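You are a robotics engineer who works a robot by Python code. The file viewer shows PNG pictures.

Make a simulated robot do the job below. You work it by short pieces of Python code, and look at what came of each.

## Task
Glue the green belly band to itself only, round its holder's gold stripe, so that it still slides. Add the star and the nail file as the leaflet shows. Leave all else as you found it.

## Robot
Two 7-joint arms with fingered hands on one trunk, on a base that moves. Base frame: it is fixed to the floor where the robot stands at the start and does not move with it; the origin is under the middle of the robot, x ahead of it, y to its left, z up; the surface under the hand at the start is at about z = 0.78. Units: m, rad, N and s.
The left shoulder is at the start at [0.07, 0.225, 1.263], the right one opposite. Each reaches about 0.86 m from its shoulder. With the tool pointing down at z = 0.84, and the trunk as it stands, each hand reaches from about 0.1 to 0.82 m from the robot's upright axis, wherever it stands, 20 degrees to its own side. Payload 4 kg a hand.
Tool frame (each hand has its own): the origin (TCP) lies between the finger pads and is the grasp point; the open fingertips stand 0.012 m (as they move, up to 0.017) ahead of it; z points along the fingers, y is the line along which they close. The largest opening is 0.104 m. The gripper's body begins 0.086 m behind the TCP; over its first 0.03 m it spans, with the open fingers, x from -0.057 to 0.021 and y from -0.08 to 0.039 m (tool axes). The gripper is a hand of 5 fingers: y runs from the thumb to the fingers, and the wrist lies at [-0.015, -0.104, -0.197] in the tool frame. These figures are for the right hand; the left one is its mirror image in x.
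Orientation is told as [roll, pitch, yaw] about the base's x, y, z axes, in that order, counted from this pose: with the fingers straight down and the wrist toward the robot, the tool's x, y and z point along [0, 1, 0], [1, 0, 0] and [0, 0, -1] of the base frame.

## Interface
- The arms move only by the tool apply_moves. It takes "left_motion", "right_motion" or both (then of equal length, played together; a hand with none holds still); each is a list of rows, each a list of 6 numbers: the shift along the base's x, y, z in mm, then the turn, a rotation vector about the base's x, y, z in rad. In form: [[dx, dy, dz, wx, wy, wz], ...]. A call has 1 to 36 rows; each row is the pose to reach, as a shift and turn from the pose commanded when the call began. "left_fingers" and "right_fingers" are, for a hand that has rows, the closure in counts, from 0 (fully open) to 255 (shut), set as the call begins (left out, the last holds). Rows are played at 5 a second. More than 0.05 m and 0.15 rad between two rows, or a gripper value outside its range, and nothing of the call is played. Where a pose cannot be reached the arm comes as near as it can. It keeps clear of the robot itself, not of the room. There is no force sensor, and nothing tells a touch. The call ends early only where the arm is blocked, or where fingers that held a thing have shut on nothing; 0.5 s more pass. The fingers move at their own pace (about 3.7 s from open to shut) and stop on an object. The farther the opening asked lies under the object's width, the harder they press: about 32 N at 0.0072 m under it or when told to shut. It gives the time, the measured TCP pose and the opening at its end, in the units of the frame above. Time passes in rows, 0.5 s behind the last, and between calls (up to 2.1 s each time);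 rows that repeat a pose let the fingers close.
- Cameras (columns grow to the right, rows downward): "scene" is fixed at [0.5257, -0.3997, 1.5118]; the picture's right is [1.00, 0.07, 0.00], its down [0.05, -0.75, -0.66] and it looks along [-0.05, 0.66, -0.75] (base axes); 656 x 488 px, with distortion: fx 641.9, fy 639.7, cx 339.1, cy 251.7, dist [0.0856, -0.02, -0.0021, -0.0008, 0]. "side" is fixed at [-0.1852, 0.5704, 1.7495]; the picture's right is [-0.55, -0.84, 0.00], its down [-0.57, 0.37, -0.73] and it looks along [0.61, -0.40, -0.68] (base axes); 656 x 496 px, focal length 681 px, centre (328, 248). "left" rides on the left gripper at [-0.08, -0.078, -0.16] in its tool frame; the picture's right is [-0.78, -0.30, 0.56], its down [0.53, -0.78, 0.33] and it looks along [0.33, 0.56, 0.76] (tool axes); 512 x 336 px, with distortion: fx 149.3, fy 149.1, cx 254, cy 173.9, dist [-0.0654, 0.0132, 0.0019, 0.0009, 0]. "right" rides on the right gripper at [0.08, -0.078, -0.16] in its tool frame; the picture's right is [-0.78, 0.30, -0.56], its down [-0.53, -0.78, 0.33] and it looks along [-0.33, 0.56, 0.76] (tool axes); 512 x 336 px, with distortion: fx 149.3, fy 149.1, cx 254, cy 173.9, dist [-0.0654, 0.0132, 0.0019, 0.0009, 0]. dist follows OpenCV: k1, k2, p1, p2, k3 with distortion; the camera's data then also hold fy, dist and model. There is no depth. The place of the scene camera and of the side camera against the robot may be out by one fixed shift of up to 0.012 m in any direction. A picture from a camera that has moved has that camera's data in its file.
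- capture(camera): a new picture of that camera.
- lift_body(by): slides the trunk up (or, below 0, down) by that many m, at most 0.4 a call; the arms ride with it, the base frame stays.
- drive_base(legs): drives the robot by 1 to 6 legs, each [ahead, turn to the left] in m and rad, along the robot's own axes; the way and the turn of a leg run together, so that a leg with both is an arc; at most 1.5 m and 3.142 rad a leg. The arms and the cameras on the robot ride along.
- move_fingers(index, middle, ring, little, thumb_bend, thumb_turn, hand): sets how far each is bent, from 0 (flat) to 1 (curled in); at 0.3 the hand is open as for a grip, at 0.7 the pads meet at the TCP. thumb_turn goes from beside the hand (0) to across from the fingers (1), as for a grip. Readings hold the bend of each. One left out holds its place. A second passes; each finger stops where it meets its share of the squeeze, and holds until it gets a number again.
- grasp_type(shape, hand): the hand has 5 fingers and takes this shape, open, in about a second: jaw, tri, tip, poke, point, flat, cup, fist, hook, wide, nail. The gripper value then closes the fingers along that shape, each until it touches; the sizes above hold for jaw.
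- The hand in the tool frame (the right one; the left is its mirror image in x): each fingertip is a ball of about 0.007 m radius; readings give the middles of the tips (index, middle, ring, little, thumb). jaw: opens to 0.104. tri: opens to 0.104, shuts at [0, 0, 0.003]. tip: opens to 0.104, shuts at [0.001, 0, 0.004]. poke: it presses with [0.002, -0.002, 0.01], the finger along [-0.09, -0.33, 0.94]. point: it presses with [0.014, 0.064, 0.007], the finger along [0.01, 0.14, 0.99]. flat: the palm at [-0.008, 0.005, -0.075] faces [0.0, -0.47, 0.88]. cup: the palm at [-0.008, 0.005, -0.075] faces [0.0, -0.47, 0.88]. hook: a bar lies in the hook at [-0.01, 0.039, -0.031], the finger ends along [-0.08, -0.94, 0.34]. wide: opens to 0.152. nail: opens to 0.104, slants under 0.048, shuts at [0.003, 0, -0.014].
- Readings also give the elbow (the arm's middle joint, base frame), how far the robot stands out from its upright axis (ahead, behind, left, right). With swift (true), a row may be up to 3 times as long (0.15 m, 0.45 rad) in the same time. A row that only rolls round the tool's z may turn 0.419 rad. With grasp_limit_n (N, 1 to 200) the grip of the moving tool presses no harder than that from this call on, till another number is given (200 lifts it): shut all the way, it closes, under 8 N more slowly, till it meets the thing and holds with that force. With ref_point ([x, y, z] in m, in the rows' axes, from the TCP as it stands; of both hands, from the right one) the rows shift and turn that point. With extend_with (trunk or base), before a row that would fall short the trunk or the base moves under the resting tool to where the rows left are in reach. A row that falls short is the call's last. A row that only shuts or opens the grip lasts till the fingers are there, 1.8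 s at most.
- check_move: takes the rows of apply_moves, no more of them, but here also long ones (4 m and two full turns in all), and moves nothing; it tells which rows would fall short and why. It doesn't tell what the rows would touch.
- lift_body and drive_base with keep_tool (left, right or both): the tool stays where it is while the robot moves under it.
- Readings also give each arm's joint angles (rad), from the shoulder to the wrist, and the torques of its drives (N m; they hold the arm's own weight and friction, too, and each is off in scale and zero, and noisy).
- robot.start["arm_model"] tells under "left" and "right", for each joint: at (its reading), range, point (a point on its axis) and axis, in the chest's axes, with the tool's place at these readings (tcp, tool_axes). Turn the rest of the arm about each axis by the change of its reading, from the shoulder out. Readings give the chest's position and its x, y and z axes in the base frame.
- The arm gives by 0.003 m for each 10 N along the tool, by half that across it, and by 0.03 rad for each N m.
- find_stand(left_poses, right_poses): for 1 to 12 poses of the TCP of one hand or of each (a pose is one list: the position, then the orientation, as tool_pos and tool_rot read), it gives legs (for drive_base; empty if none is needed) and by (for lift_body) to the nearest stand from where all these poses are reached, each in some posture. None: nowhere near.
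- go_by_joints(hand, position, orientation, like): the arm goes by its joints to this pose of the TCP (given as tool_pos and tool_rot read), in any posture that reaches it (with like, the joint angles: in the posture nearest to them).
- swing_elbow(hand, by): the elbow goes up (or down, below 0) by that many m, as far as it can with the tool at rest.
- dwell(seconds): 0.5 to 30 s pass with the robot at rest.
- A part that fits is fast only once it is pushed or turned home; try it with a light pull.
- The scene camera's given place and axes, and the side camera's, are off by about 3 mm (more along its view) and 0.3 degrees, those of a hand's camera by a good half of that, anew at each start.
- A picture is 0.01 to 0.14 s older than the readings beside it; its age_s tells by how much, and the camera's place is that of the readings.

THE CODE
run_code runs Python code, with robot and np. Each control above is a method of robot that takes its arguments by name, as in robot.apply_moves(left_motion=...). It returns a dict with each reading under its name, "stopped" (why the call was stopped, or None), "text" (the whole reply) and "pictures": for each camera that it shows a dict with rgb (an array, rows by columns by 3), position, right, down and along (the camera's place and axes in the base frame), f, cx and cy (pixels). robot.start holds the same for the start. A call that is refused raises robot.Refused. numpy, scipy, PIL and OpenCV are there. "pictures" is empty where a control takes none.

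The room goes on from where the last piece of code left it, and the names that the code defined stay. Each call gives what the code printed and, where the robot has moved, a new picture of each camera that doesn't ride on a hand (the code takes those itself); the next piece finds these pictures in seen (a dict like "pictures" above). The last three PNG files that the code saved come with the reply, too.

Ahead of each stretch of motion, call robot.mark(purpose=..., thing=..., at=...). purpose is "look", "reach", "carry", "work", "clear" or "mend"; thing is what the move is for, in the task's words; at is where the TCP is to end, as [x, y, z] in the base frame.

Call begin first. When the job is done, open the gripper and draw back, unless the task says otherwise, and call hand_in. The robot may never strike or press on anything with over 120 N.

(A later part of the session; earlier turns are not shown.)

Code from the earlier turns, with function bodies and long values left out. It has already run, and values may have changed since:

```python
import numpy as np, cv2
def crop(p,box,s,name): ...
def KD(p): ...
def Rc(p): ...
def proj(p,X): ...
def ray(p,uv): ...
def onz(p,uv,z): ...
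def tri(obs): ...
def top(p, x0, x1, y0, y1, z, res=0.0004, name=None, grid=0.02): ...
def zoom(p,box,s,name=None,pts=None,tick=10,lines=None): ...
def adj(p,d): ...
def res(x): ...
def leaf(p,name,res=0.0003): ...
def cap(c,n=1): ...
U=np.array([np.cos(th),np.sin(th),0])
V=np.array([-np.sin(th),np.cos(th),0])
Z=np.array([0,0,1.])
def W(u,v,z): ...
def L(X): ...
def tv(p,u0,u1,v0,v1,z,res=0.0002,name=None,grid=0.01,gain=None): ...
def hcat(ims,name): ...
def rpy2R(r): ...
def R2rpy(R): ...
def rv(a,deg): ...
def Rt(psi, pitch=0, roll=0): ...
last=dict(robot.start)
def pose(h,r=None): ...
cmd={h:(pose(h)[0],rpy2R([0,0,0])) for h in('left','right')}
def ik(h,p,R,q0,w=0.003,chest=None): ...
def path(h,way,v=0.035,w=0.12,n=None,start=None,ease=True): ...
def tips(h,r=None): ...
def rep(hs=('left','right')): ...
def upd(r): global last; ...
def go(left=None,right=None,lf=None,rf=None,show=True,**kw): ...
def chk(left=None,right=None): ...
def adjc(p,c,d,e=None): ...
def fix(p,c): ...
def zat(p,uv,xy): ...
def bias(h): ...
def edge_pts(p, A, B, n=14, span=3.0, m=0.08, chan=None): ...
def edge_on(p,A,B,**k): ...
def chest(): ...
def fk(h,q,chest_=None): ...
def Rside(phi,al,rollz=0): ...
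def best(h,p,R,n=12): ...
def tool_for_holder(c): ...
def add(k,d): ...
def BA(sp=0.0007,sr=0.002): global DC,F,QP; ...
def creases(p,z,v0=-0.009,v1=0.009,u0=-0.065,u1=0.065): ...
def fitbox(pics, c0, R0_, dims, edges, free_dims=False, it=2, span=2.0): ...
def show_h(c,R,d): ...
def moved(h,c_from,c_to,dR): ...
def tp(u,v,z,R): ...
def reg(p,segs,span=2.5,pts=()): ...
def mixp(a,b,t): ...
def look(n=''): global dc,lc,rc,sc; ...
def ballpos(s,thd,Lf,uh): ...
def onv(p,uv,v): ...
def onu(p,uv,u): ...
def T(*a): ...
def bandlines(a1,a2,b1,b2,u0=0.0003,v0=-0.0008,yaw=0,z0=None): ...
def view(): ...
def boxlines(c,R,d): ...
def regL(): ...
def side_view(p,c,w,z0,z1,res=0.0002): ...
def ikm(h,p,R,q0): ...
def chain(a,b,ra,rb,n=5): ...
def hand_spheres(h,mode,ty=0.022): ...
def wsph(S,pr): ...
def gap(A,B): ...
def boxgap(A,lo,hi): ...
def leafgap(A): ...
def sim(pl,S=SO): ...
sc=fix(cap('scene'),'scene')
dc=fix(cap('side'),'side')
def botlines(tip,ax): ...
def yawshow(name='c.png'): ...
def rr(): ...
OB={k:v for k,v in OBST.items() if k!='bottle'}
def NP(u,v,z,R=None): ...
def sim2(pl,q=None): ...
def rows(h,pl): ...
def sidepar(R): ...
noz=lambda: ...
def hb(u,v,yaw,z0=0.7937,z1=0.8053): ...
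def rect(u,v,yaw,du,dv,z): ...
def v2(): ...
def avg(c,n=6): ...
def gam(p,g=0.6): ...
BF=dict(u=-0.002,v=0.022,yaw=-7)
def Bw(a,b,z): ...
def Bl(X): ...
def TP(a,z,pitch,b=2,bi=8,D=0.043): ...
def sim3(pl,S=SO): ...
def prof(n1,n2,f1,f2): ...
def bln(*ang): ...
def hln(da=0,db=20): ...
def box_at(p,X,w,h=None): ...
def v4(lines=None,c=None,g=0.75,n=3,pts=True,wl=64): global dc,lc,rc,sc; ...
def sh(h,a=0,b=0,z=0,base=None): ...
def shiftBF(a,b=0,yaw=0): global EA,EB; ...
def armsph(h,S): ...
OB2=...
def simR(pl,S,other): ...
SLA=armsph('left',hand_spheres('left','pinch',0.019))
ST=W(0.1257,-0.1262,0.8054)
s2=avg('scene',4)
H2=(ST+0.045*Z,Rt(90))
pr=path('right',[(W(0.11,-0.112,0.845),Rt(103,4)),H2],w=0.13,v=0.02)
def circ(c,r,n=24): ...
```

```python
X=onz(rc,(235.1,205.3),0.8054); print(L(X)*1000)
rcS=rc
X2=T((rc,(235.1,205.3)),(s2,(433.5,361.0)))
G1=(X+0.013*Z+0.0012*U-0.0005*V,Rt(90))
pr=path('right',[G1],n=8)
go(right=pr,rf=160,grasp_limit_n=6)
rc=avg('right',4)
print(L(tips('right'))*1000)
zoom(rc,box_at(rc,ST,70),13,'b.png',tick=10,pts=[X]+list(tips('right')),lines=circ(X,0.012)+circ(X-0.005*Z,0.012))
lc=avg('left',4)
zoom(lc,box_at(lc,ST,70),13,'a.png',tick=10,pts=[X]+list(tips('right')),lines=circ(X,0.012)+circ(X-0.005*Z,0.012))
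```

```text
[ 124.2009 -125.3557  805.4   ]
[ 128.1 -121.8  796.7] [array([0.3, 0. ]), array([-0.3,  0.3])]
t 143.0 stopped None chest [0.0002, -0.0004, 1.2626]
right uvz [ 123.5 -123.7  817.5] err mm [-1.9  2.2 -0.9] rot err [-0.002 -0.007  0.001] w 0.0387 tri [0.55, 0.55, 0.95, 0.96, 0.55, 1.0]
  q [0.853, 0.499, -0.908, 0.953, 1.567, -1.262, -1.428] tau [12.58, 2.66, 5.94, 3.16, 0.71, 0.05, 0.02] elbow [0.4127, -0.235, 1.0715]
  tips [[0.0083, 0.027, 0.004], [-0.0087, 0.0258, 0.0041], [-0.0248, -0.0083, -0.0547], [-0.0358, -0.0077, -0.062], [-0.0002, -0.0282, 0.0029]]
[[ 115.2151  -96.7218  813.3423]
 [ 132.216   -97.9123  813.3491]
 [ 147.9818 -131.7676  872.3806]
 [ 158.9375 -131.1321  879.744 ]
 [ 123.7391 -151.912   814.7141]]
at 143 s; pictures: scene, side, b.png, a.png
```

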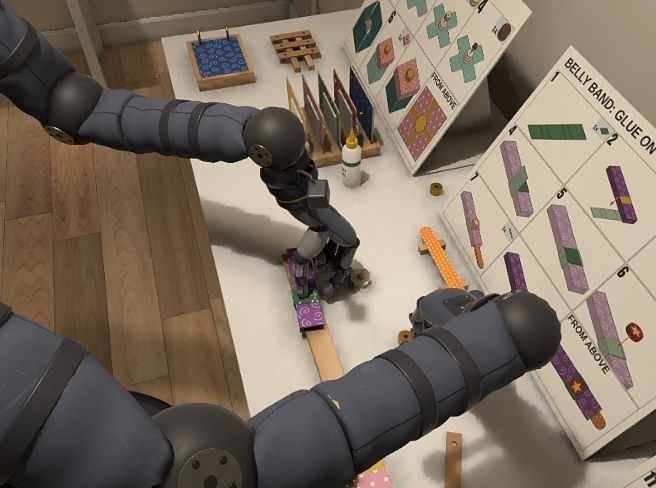

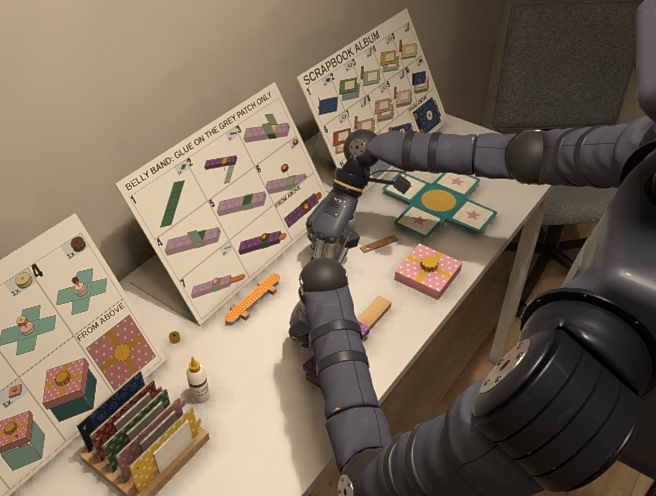

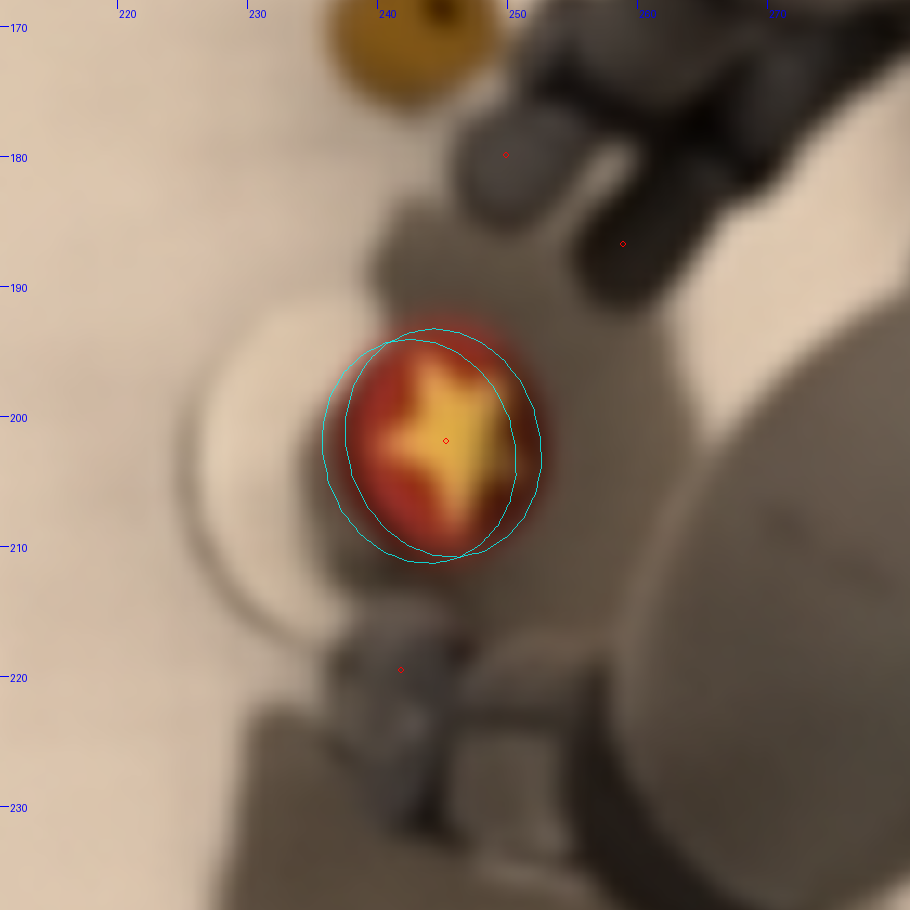

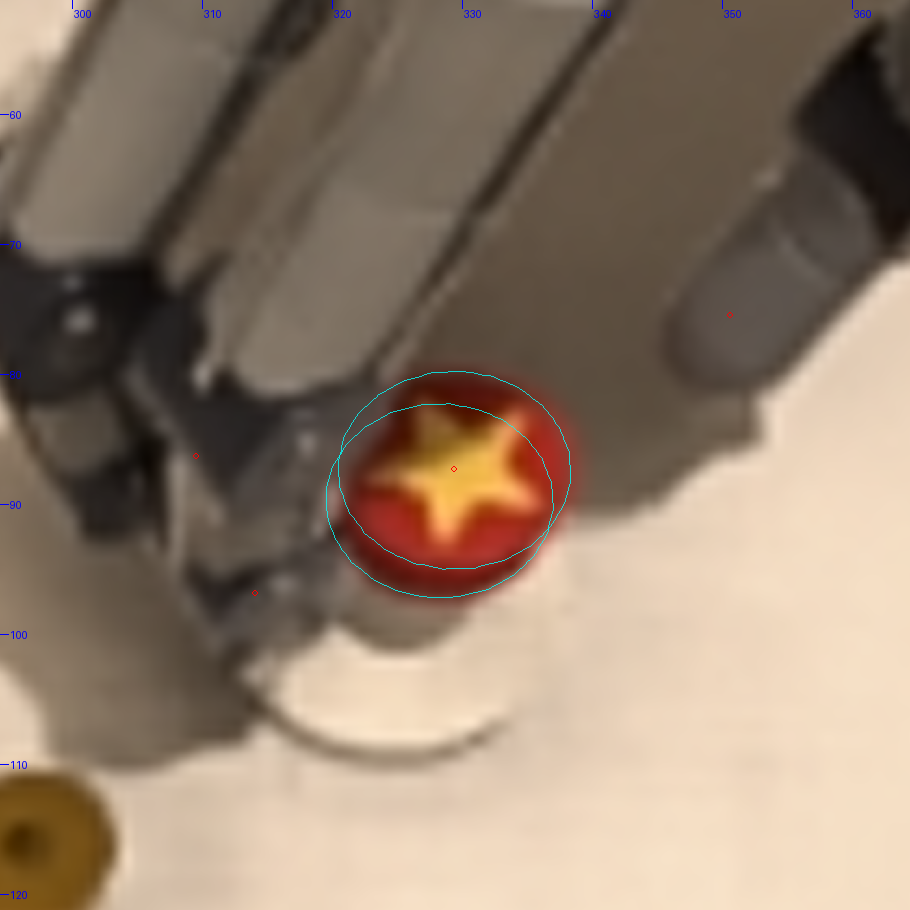

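```python
T((rc,(245.2,201.8)),(lc,(329.3,87.2)))
XS=X.copy()
p_,R_=cmd['right']; G2=(p_+0.0007*U-0.0016*V-0.0064*Z,R_)
go(right=path('right',[G2],n=3,ease=False),rf=172,show=False)
go(right=[G2],rf=255,grasp_limit_n=6)
print(L(tips('right'))*1000)
robot.mark(purpose='clear',thing='green belly band',at=[float(x) for x in sh('left',1,0,10)[0]])
go(left=[sh('left',a,0,z) for a,z in((-0.5,1.5),(-0.8,3.5),(-0.8,6),(-0.5,9))])
print(Bl(tips('left')[[0,4]]))
v4(bln(90,90,90,90)+hln())
hcat([zoom(gam(sc,0.6),box_at(sc,Bw(0,0,808),50),16,None,tick=5),zoom(lc,box_at(lc,ST,60),13,None,tick=10,pts=[XS]+list(tips('right')),lines=circ(XS,0.012))],'b.png')
```

```text
[ 124.2 -125.3  805.4] [array([0.1, 0. ]), array([0. , 0.1])]
t 145.5 stopped None chest [-0.0, -0.0003, 1.2626]
right uvz [ 123.8 -126.3  812.2] err mm [-2.3  1.2  0.2] rot err [-0.002 -0.007  0.001] w 0.0176 tri [0.63, 0.63, 0.98, 0.99, 0.63, 1.0]
  q [0.852, 0.489, -0.908, 0.927, 1.567, -1.257, -1.449] tau [12.67, 3.12, 5.73, 2.52, 0.38, -0.01, -0.07] elbow [0.4128, -0.2296, 1.0761]
  tips [[0.0086, 0.0165, 0.0033], [-0.0094, 0.0159, 0.0033], [-0.0255, -0.0068, -0.0603], [-0.0343, -0.0083, -0.0662], [-0.0002, -0.0147, 0.0032]]
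[[ 115.215  -109.7961  808.7825]
 [ 133.215  -110.3856  808.8929]
 [ 148.9457 -132.8219  872.6786]
 [ 157.7109 -134.2932  878.6373]
 [ 124.0317 -140.9903  809.0601]]
t 146.8 stopped None chest [0.0006, 0.0002, 1.263]
left uvz [ 13.4  28.1 817.9] err mm [0.8 1.8 0.7] rot err [-0.004 -0.003  0.   ] w 0.0214 tip [0.61, 0.93, 0.95, 0.96, 0.62, 1.0]
  q [0.449, 0.087, -0.759, 1.545, 0.351, -1.466, 0.979] tau [11.25, -3.43, 2.02, 6.0, 0.01, 0.52, -0.13] elbow [0.1246, 0.3068, 0.9731]
  tips [[-0.0005, 0.0187, 0.0036], [0.0092, -0.0043, -0.0466], [0.0252, -0.0073, -0.0553], [0.0373, -0.0081, -0.0618], [0.0009, -0.0182, 0.002]]
[[ 28.7255   9.4084 807.4101]
 [ -4.4544   5.3274 823.1763]]
at 147 s; pictures: scene, side, a.png, c.png, b.png
```

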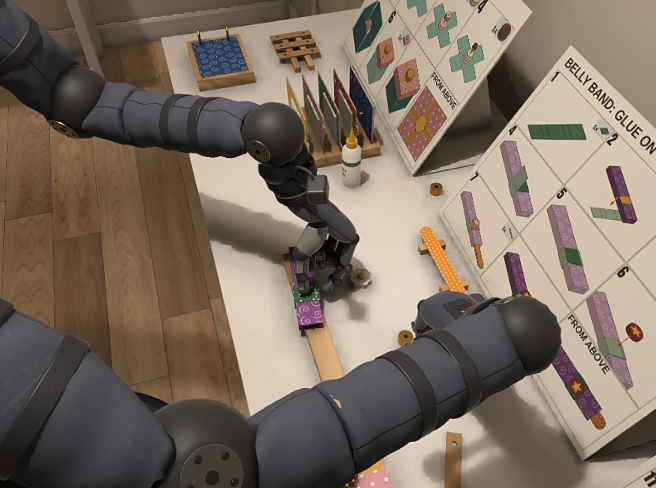

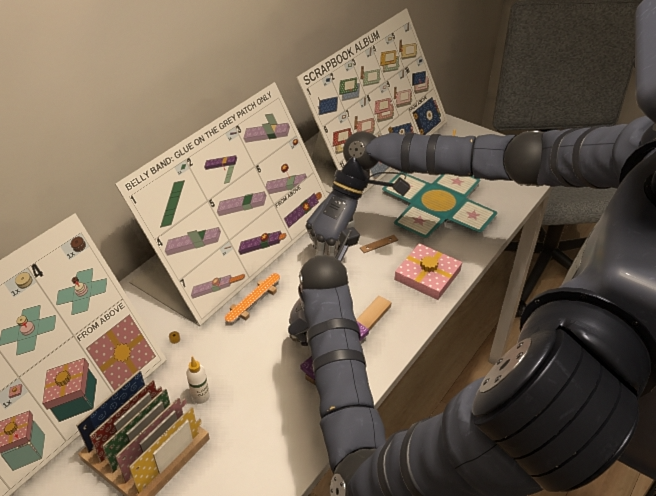

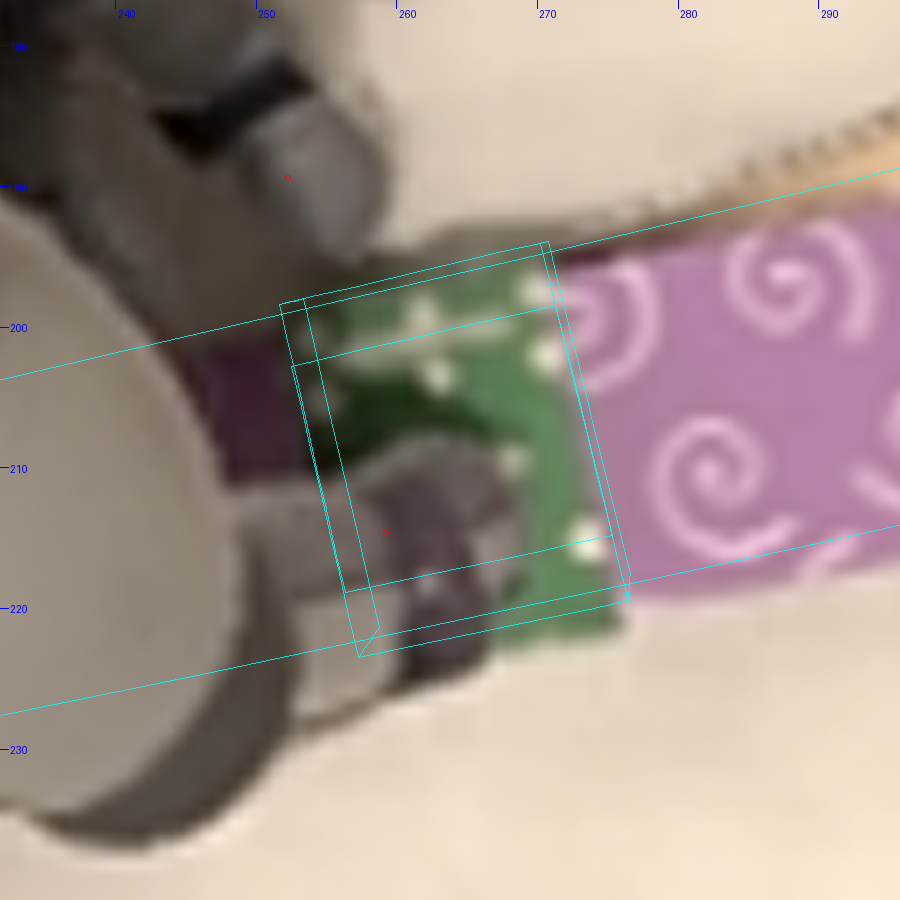

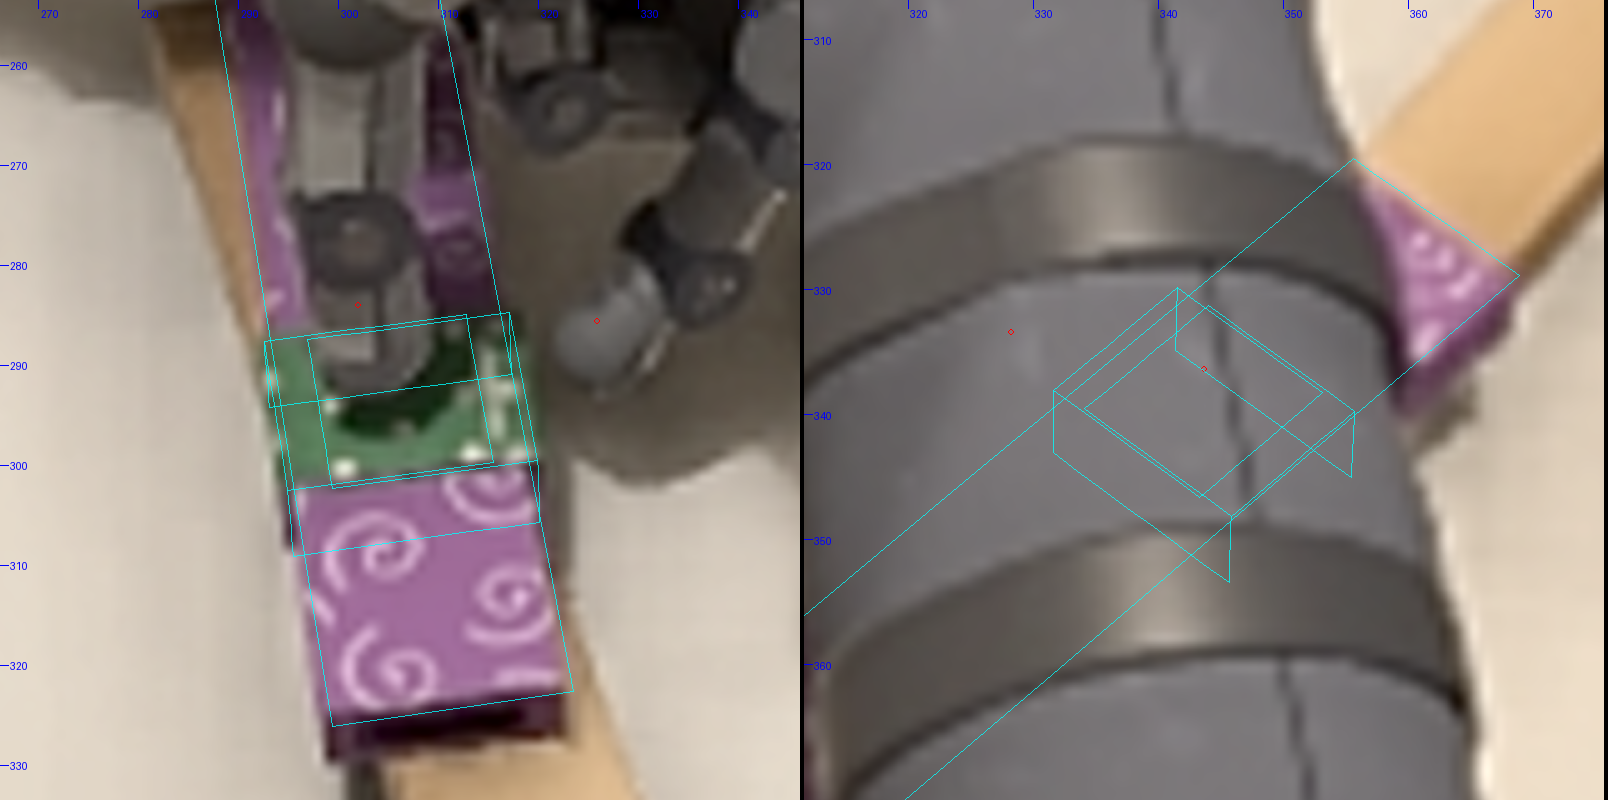

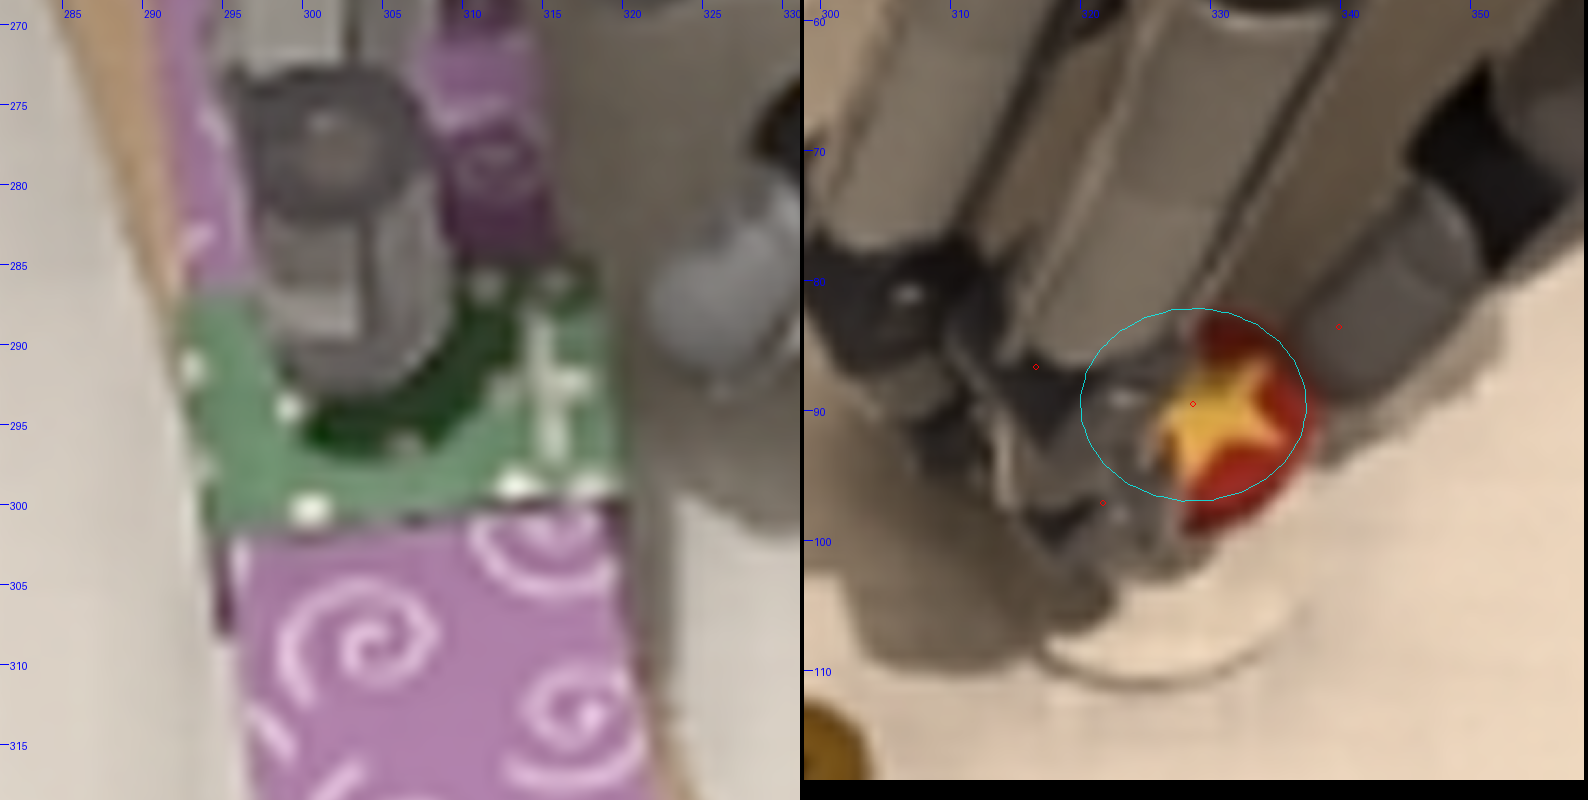

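```python
zoom(gam(rc,0.6),box_at(rc,XS,50),18,'b.png',tick=10,pts=[XS]+list(tips('right')),lines=circ(XS,0.012)+circ(XS-0.005*Z,0.012))
zoom(gam(lc,0.6),box_at(lc,XS,50),18,'a.png',tick=10)
zoom(gam(dc,0.6),box_at(dc,XS,50),18,'c.png',tick=10,pts=[XS])
rep(['right'])
```

```text
t 146.8 stopped None chest [0.0006, 0.0002, 1.263]
right uvz [ 124.  -126.3  812.2] err mm [-2.1  1.2  0.2] rot err [-0.002 -0.005  0.001] w 0.0176 tri [0.63, 0.63, 1.0, 1.0, 0.64, 1.0]
  q [0.852, 0.489, -0.908, 0.927, 1.567, -1.258, -1.449] tau [12.39, 3.48, 5.91, 2.32, 0.29, 0.23, -0.15] elbow [0.4152, -0.2311, 1.0752]
  tips [[0.0086, 0.0165, 0.0033], [-0.0094, 0.0159, 0.0033], [-0.0242, -0.0048, -0.0652], [-0.0371, -0.0056, -0.0708], [-0.0002, -0.0147, 0.0032]]
at 147 s; pictures: b.png, a.png, c.png
```

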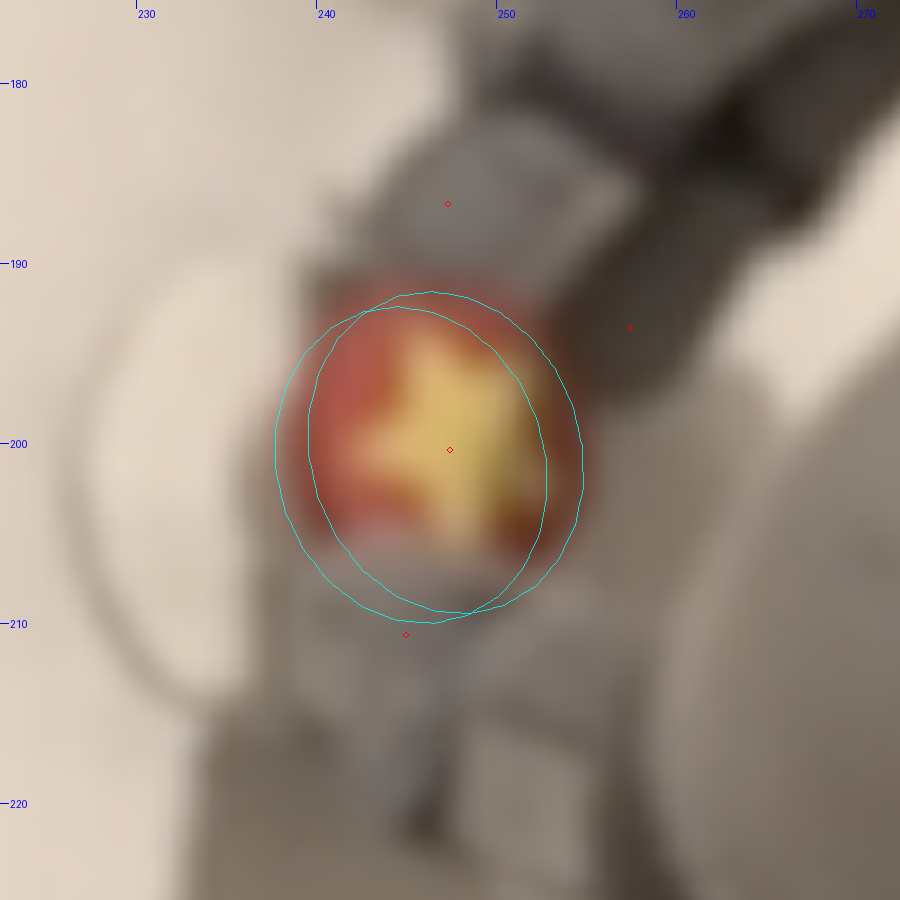

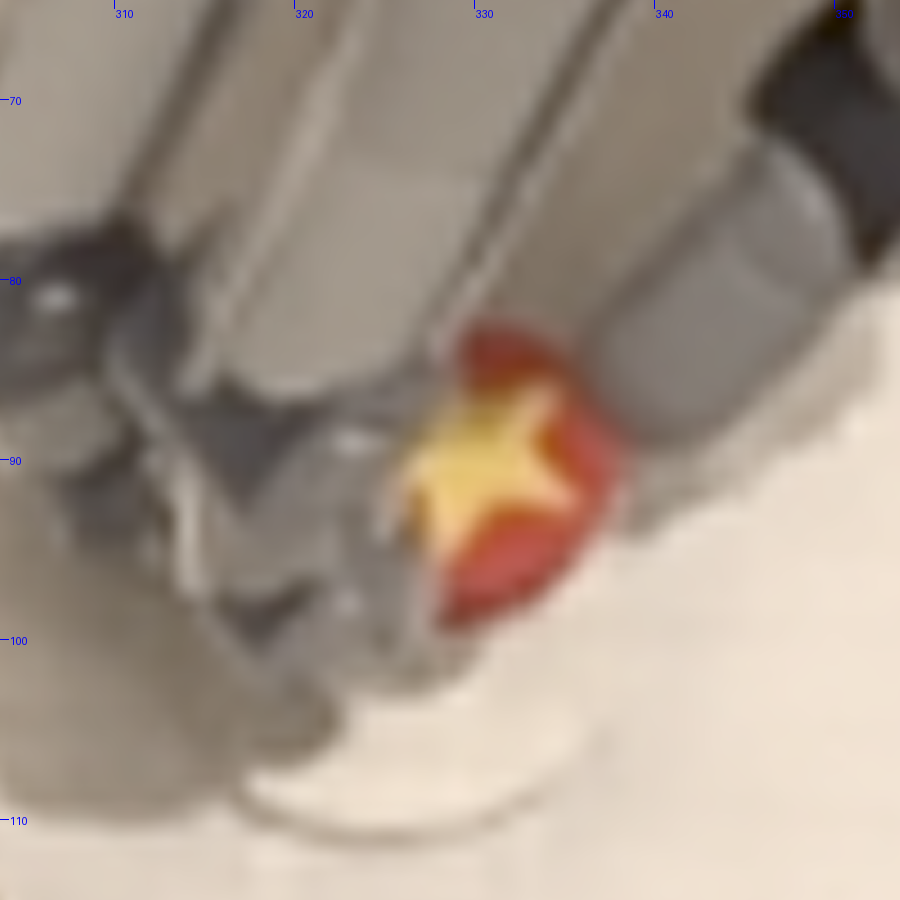

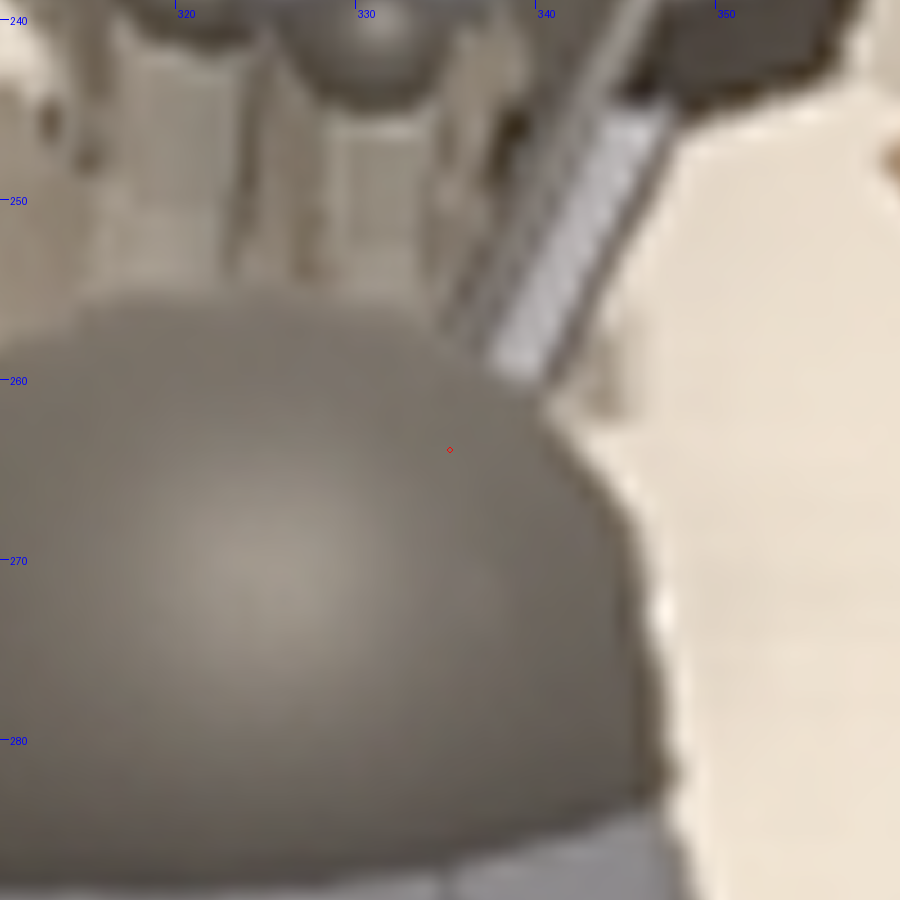

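```python
shiftBF(-0.6,1.8)
SP=hand_spheres('left','pinch',0.031); SPc=hand_spheres('left','pinch',0.022); ST3=hand_spheres('right','tri',0.018)
def LG(b,z,roll=25,pitch=3):
    R=Rt(BF['yaw']+1.3,pitch,roll); return Bw(0,b,z)-R@np.array([0,-0.0008,0.0035]),R
g=LG(77,801.3); print(Bl(g[0]+g[1]@np.array([0,0.022,0.004])),Bl(g[0]+g[1]@np.array([0,-0.0235,0.003])))
pl=path('left',[sh('left',0,6,16),LG(62,832,23,8),LG(77,816),g],v=0.02)
SRA=armsph('right',ST3)
for p,R in pl:
    A=wsph(SP,(p,R)); print(np.round(Bl(p)),gap(A,SRA)[0],boxgap(A,*OB['table']),np.round(Bl(p+R@[0,0.031,0.004])),np.round(Bl(p+R@[0,-0.032,0.003])))
chk(left=pl)
gw=(W(0,0.150,0.8013)-Rt(1.3,3,25)@np.array([0,-0.0008,0.0035]),Rt(1.3,3,25))
for nm,pr_ in (('star',(W(0,0.073,0.819),Rt(90))),('file',(W(0,-0.005,0.806),Rt(0)))):
    print(nm,gap(wsph(ST3,pr_),wsph(SPc,gw)),ikm('right',*pr_,np.array(last['right_joint angles'])))
zoom(sc,(250,220,380,345),8,'a.png',tick=10,lines=hln()+bln(90,90,90,90))
```

```text
[ 22.753   76.8008 799.766 ] [-22.6531  77.1992 802.8293]
[ 13.   6. 822.] 113.3 18.1 [ 40.   9. 806.] [-17.  -1. 832.]
[ 13.  10. 833.] 116.8 29.0 [ 40.  14. 817.] [-17.   4. 843.]
[ 10.  24. 834.] 128.4 33.0 [ 38.  26. 821.] [-21.  20. 842.]
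[  5.  45. 835.] 147.1 36.6 [ 34.  45. 824.] [-27.  43. 839.]
[  1.  64. 835.] 163.6 39.9 [ 31.  61. 828.] [-31.  64. 836.]
[  1.  78. 820.] 178.4 27.6 [ 32.  77. 815.] [-31.  77. 819.]
[  1.  78. 809.] 179.3 16.2 [ 32.  77. 804.] [-31.  77. 808.]
[  1.  78. 804.] 179.7 11.8 [ 32.  77. 799.] [-31.  77. 803.]
every row is in reach
left fingertips at the last pose, as now bent (base frame): [[0.444, 0.206, 0.8], [0.418, 0.23, 0.843], [0.41, 0.247, 0.844], [0.406, 0.26, 0.845], [0.409, 0.199, 0.802]]
star (np.float64(35.2), 45, 66) (array([ 0.7221,  0.4082, -1.1277,  1.5215,  1.2305, -1.0423, -0.7421]), np.float64(1.200054595661231e-07), np.float64(0.8096681070769678))
file (np.float64(23.2), 4, 4) (array([ 0.1963,  0.2997, -0.7752,  1.877 , -0.1189, -1.3576,  0.8436]), np.float64(3.9652628225078266e-07), np.float64(0.6362671328118197))
at 147 s; pictures: scene, side, a.png
```

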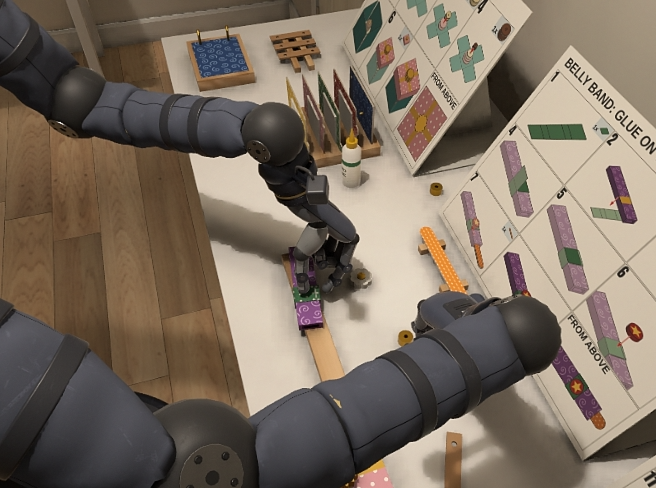

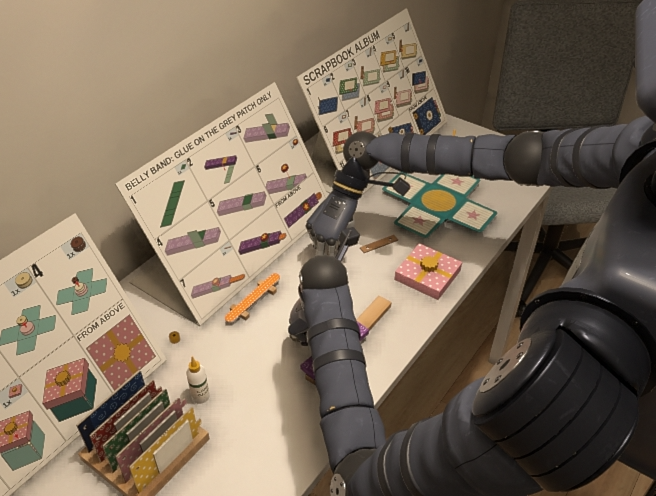

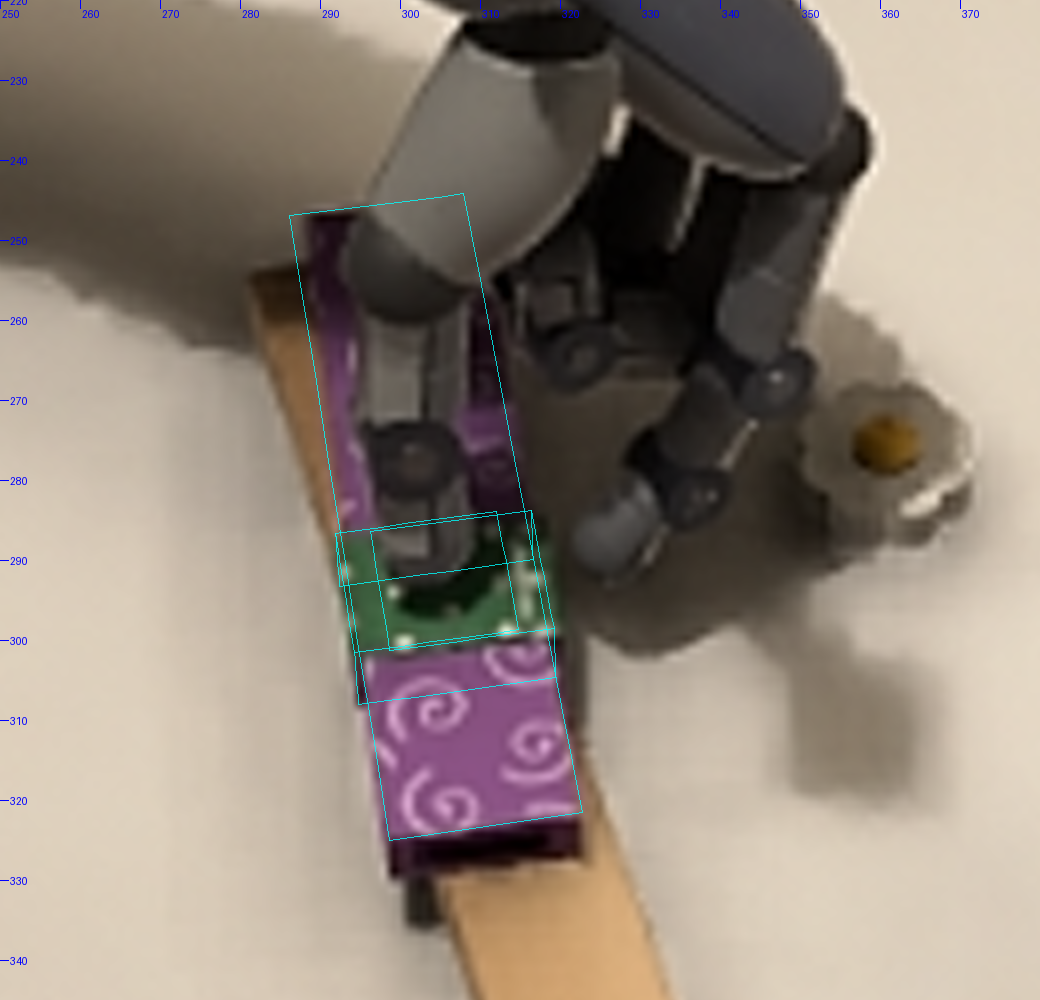

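```python
shiftBF(0.6,0,-1.3)
g=LG(76,801.3)
pl=path('left',[sh('left',0,6,16),LG(62,832,23,8),LG(76,816),g],v=0.02)
robot.mark(purpose='reach',thing='holder',at=[float(x) for x in g[0]])
go(left=pl,right=[sh('right',0,0,z) for z in(1,2.5,4.5,6)],lf=135,grasp_limit_n=6)
print(Bl(tips('left')[[0,4]]))
look()
zoom(gam(lc,0.7),(215,140,345,260),7,'a.png',tick=10,pts=list(tips('left')),lines=hln()+bln(90,90,90,90))
XS2=XS+0.006*Z
zoom(gam(rc,0.6),box_at(rc,XS2,50),14,'b.png',tick=10,pts=[XS2]+list(tips('right')),lines=circ(XS2,0.012))
hcat([zoom(sc,(260,220,350,345),7,None,tick=10,lines=hln()),zoom(dc,box_at(dc,XS2,60),14,None,tick=10)],'c.png')
```

```text
t 148.7 stopped None chest [0.0002, 0.0003, 1.263]
left uvz [ 12.9  99.  802.3] err mm [ 0.9 -0.9 -2.1] rot err [-0.002 -0.003 -0.   ] w 0.0476 tip [0.51, 0.93, 0.95, 0.96, 0.53, 1.0]
  q [0.251, 0.426, -0.738, 1.77, 0.429, -0.941, 0.778] tau [9.24, 0.8, 2.98, 6.03, -0.09, 0.78, -0.08] elbow [0.0228, 0.3822, 0.9693]
  tips [[0.0001, 0.0324, 0.0042], [0.0092, -0.0043, -0.0466], [0.0252, -0.0073, -0.0553], [0.0373, -0.0081, -0.0618], [0.0004, -0.0322, 0.0029]]
right uvz [ 124.1 -125.7  816. ] err mm [-2.   1.8 -2. ] rot err [-0.002 -0.005  0.001] w 0.0123 tri [0.66, 0.67, 1.0, 1.0, 0.66, 1.0]
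  q [0.853, 0.499, -0.906, 0.944, 1.567, -1.264, -1.436] tau [12.87, 2.53, 5.99, 3.04, 0.71, 0.07, 0.0] elbow [0.4155, -0.234, 1.0776]
  tips [[0.0091, 0.0121, 0.0042], [-0.0086, 0.0125, 0.0033], [-0.0245, -0.0039, -0.0648], [-0.0362, -0.0047, -0.071], [0.0001, -0.0117, 0.0028]]
[[ 34.2016  74.9941 797.0021]
 [-30.286   75.8043 800.9563]]
at 149 s; pictures: scene, side, a.png, b.png, c.png
```

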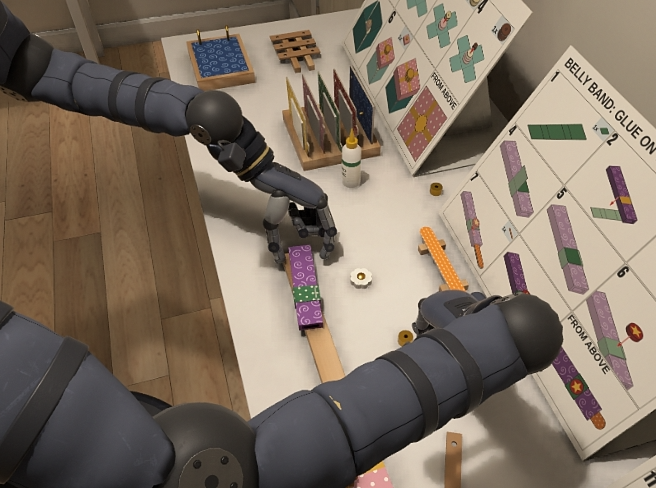

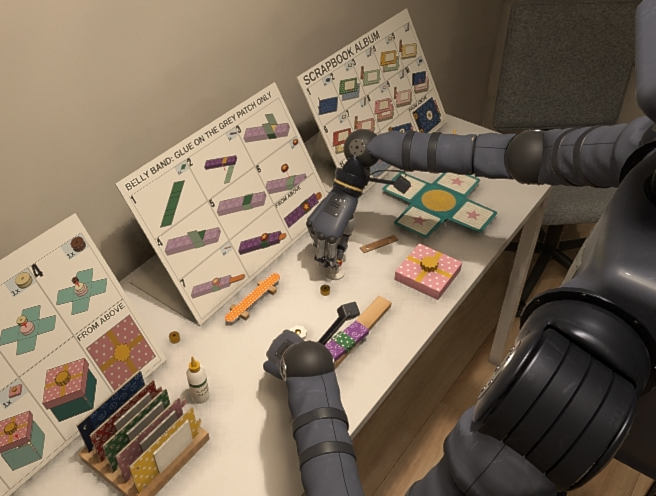

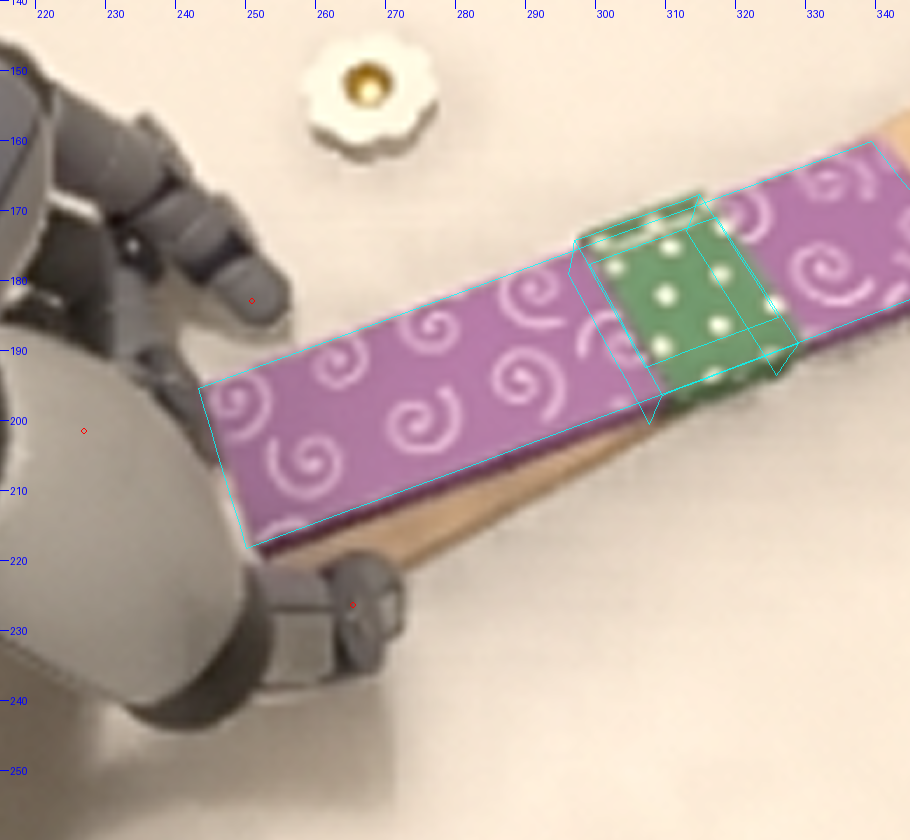

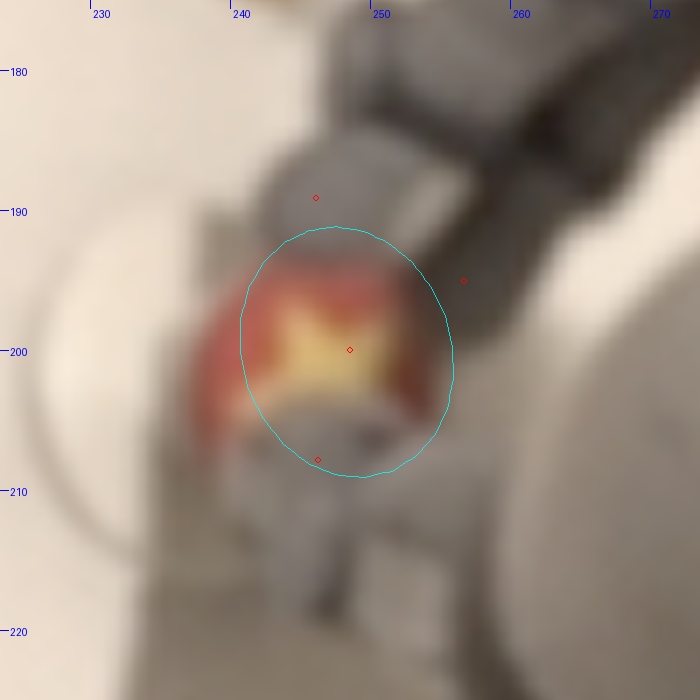

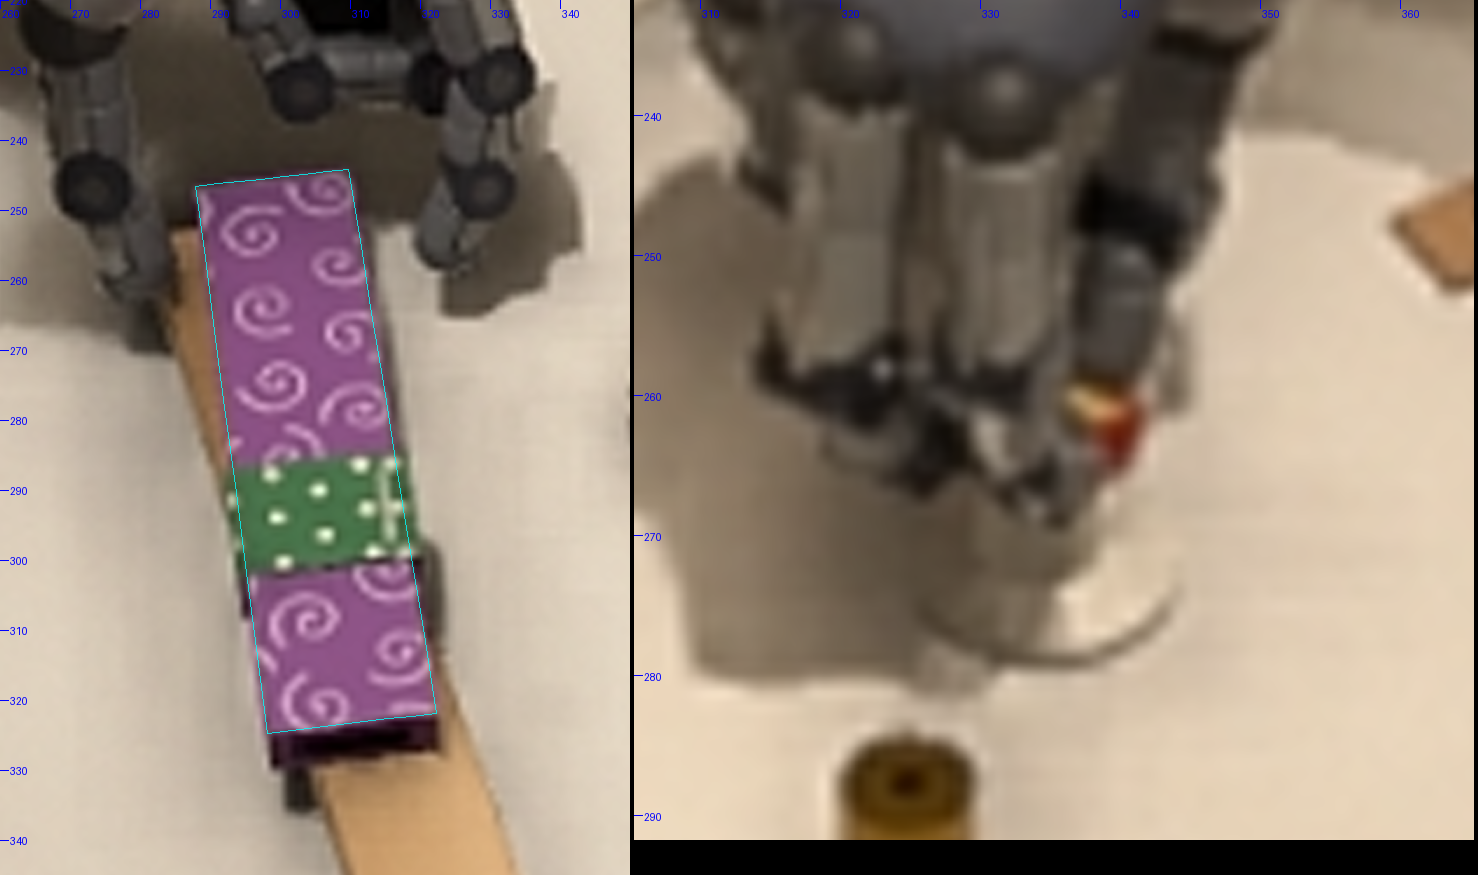

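```python
lc,rc,dc=avg('left',4),avg('right',4),avg('side',4)
zoom(gam(rc,0.6),box_at(rc,XS,50),16,'b.png',tick=10,pts=[XS]+list(tips('right')),lines=circ(XS,0.012)+circ(XS-0.005*Z,0.012))
zoom(gam(lc,0.6),box_at(lc,XS,50),16,'a.png',tick=10,pts=[XS]+list(tips('right')),lines=circ(XS,0.012)+circ(XS-0.005*Z,0.012))
zoom(gam(dc,0.6),box_at(dc,XS,50),16,'c.png',tick=10,pts=[XS],lines=circ(XS,0.012)+circ(XS-0.005*Z,0.012))
```

```text
at 149 s; pictures: b.png, a.png, c.png
```

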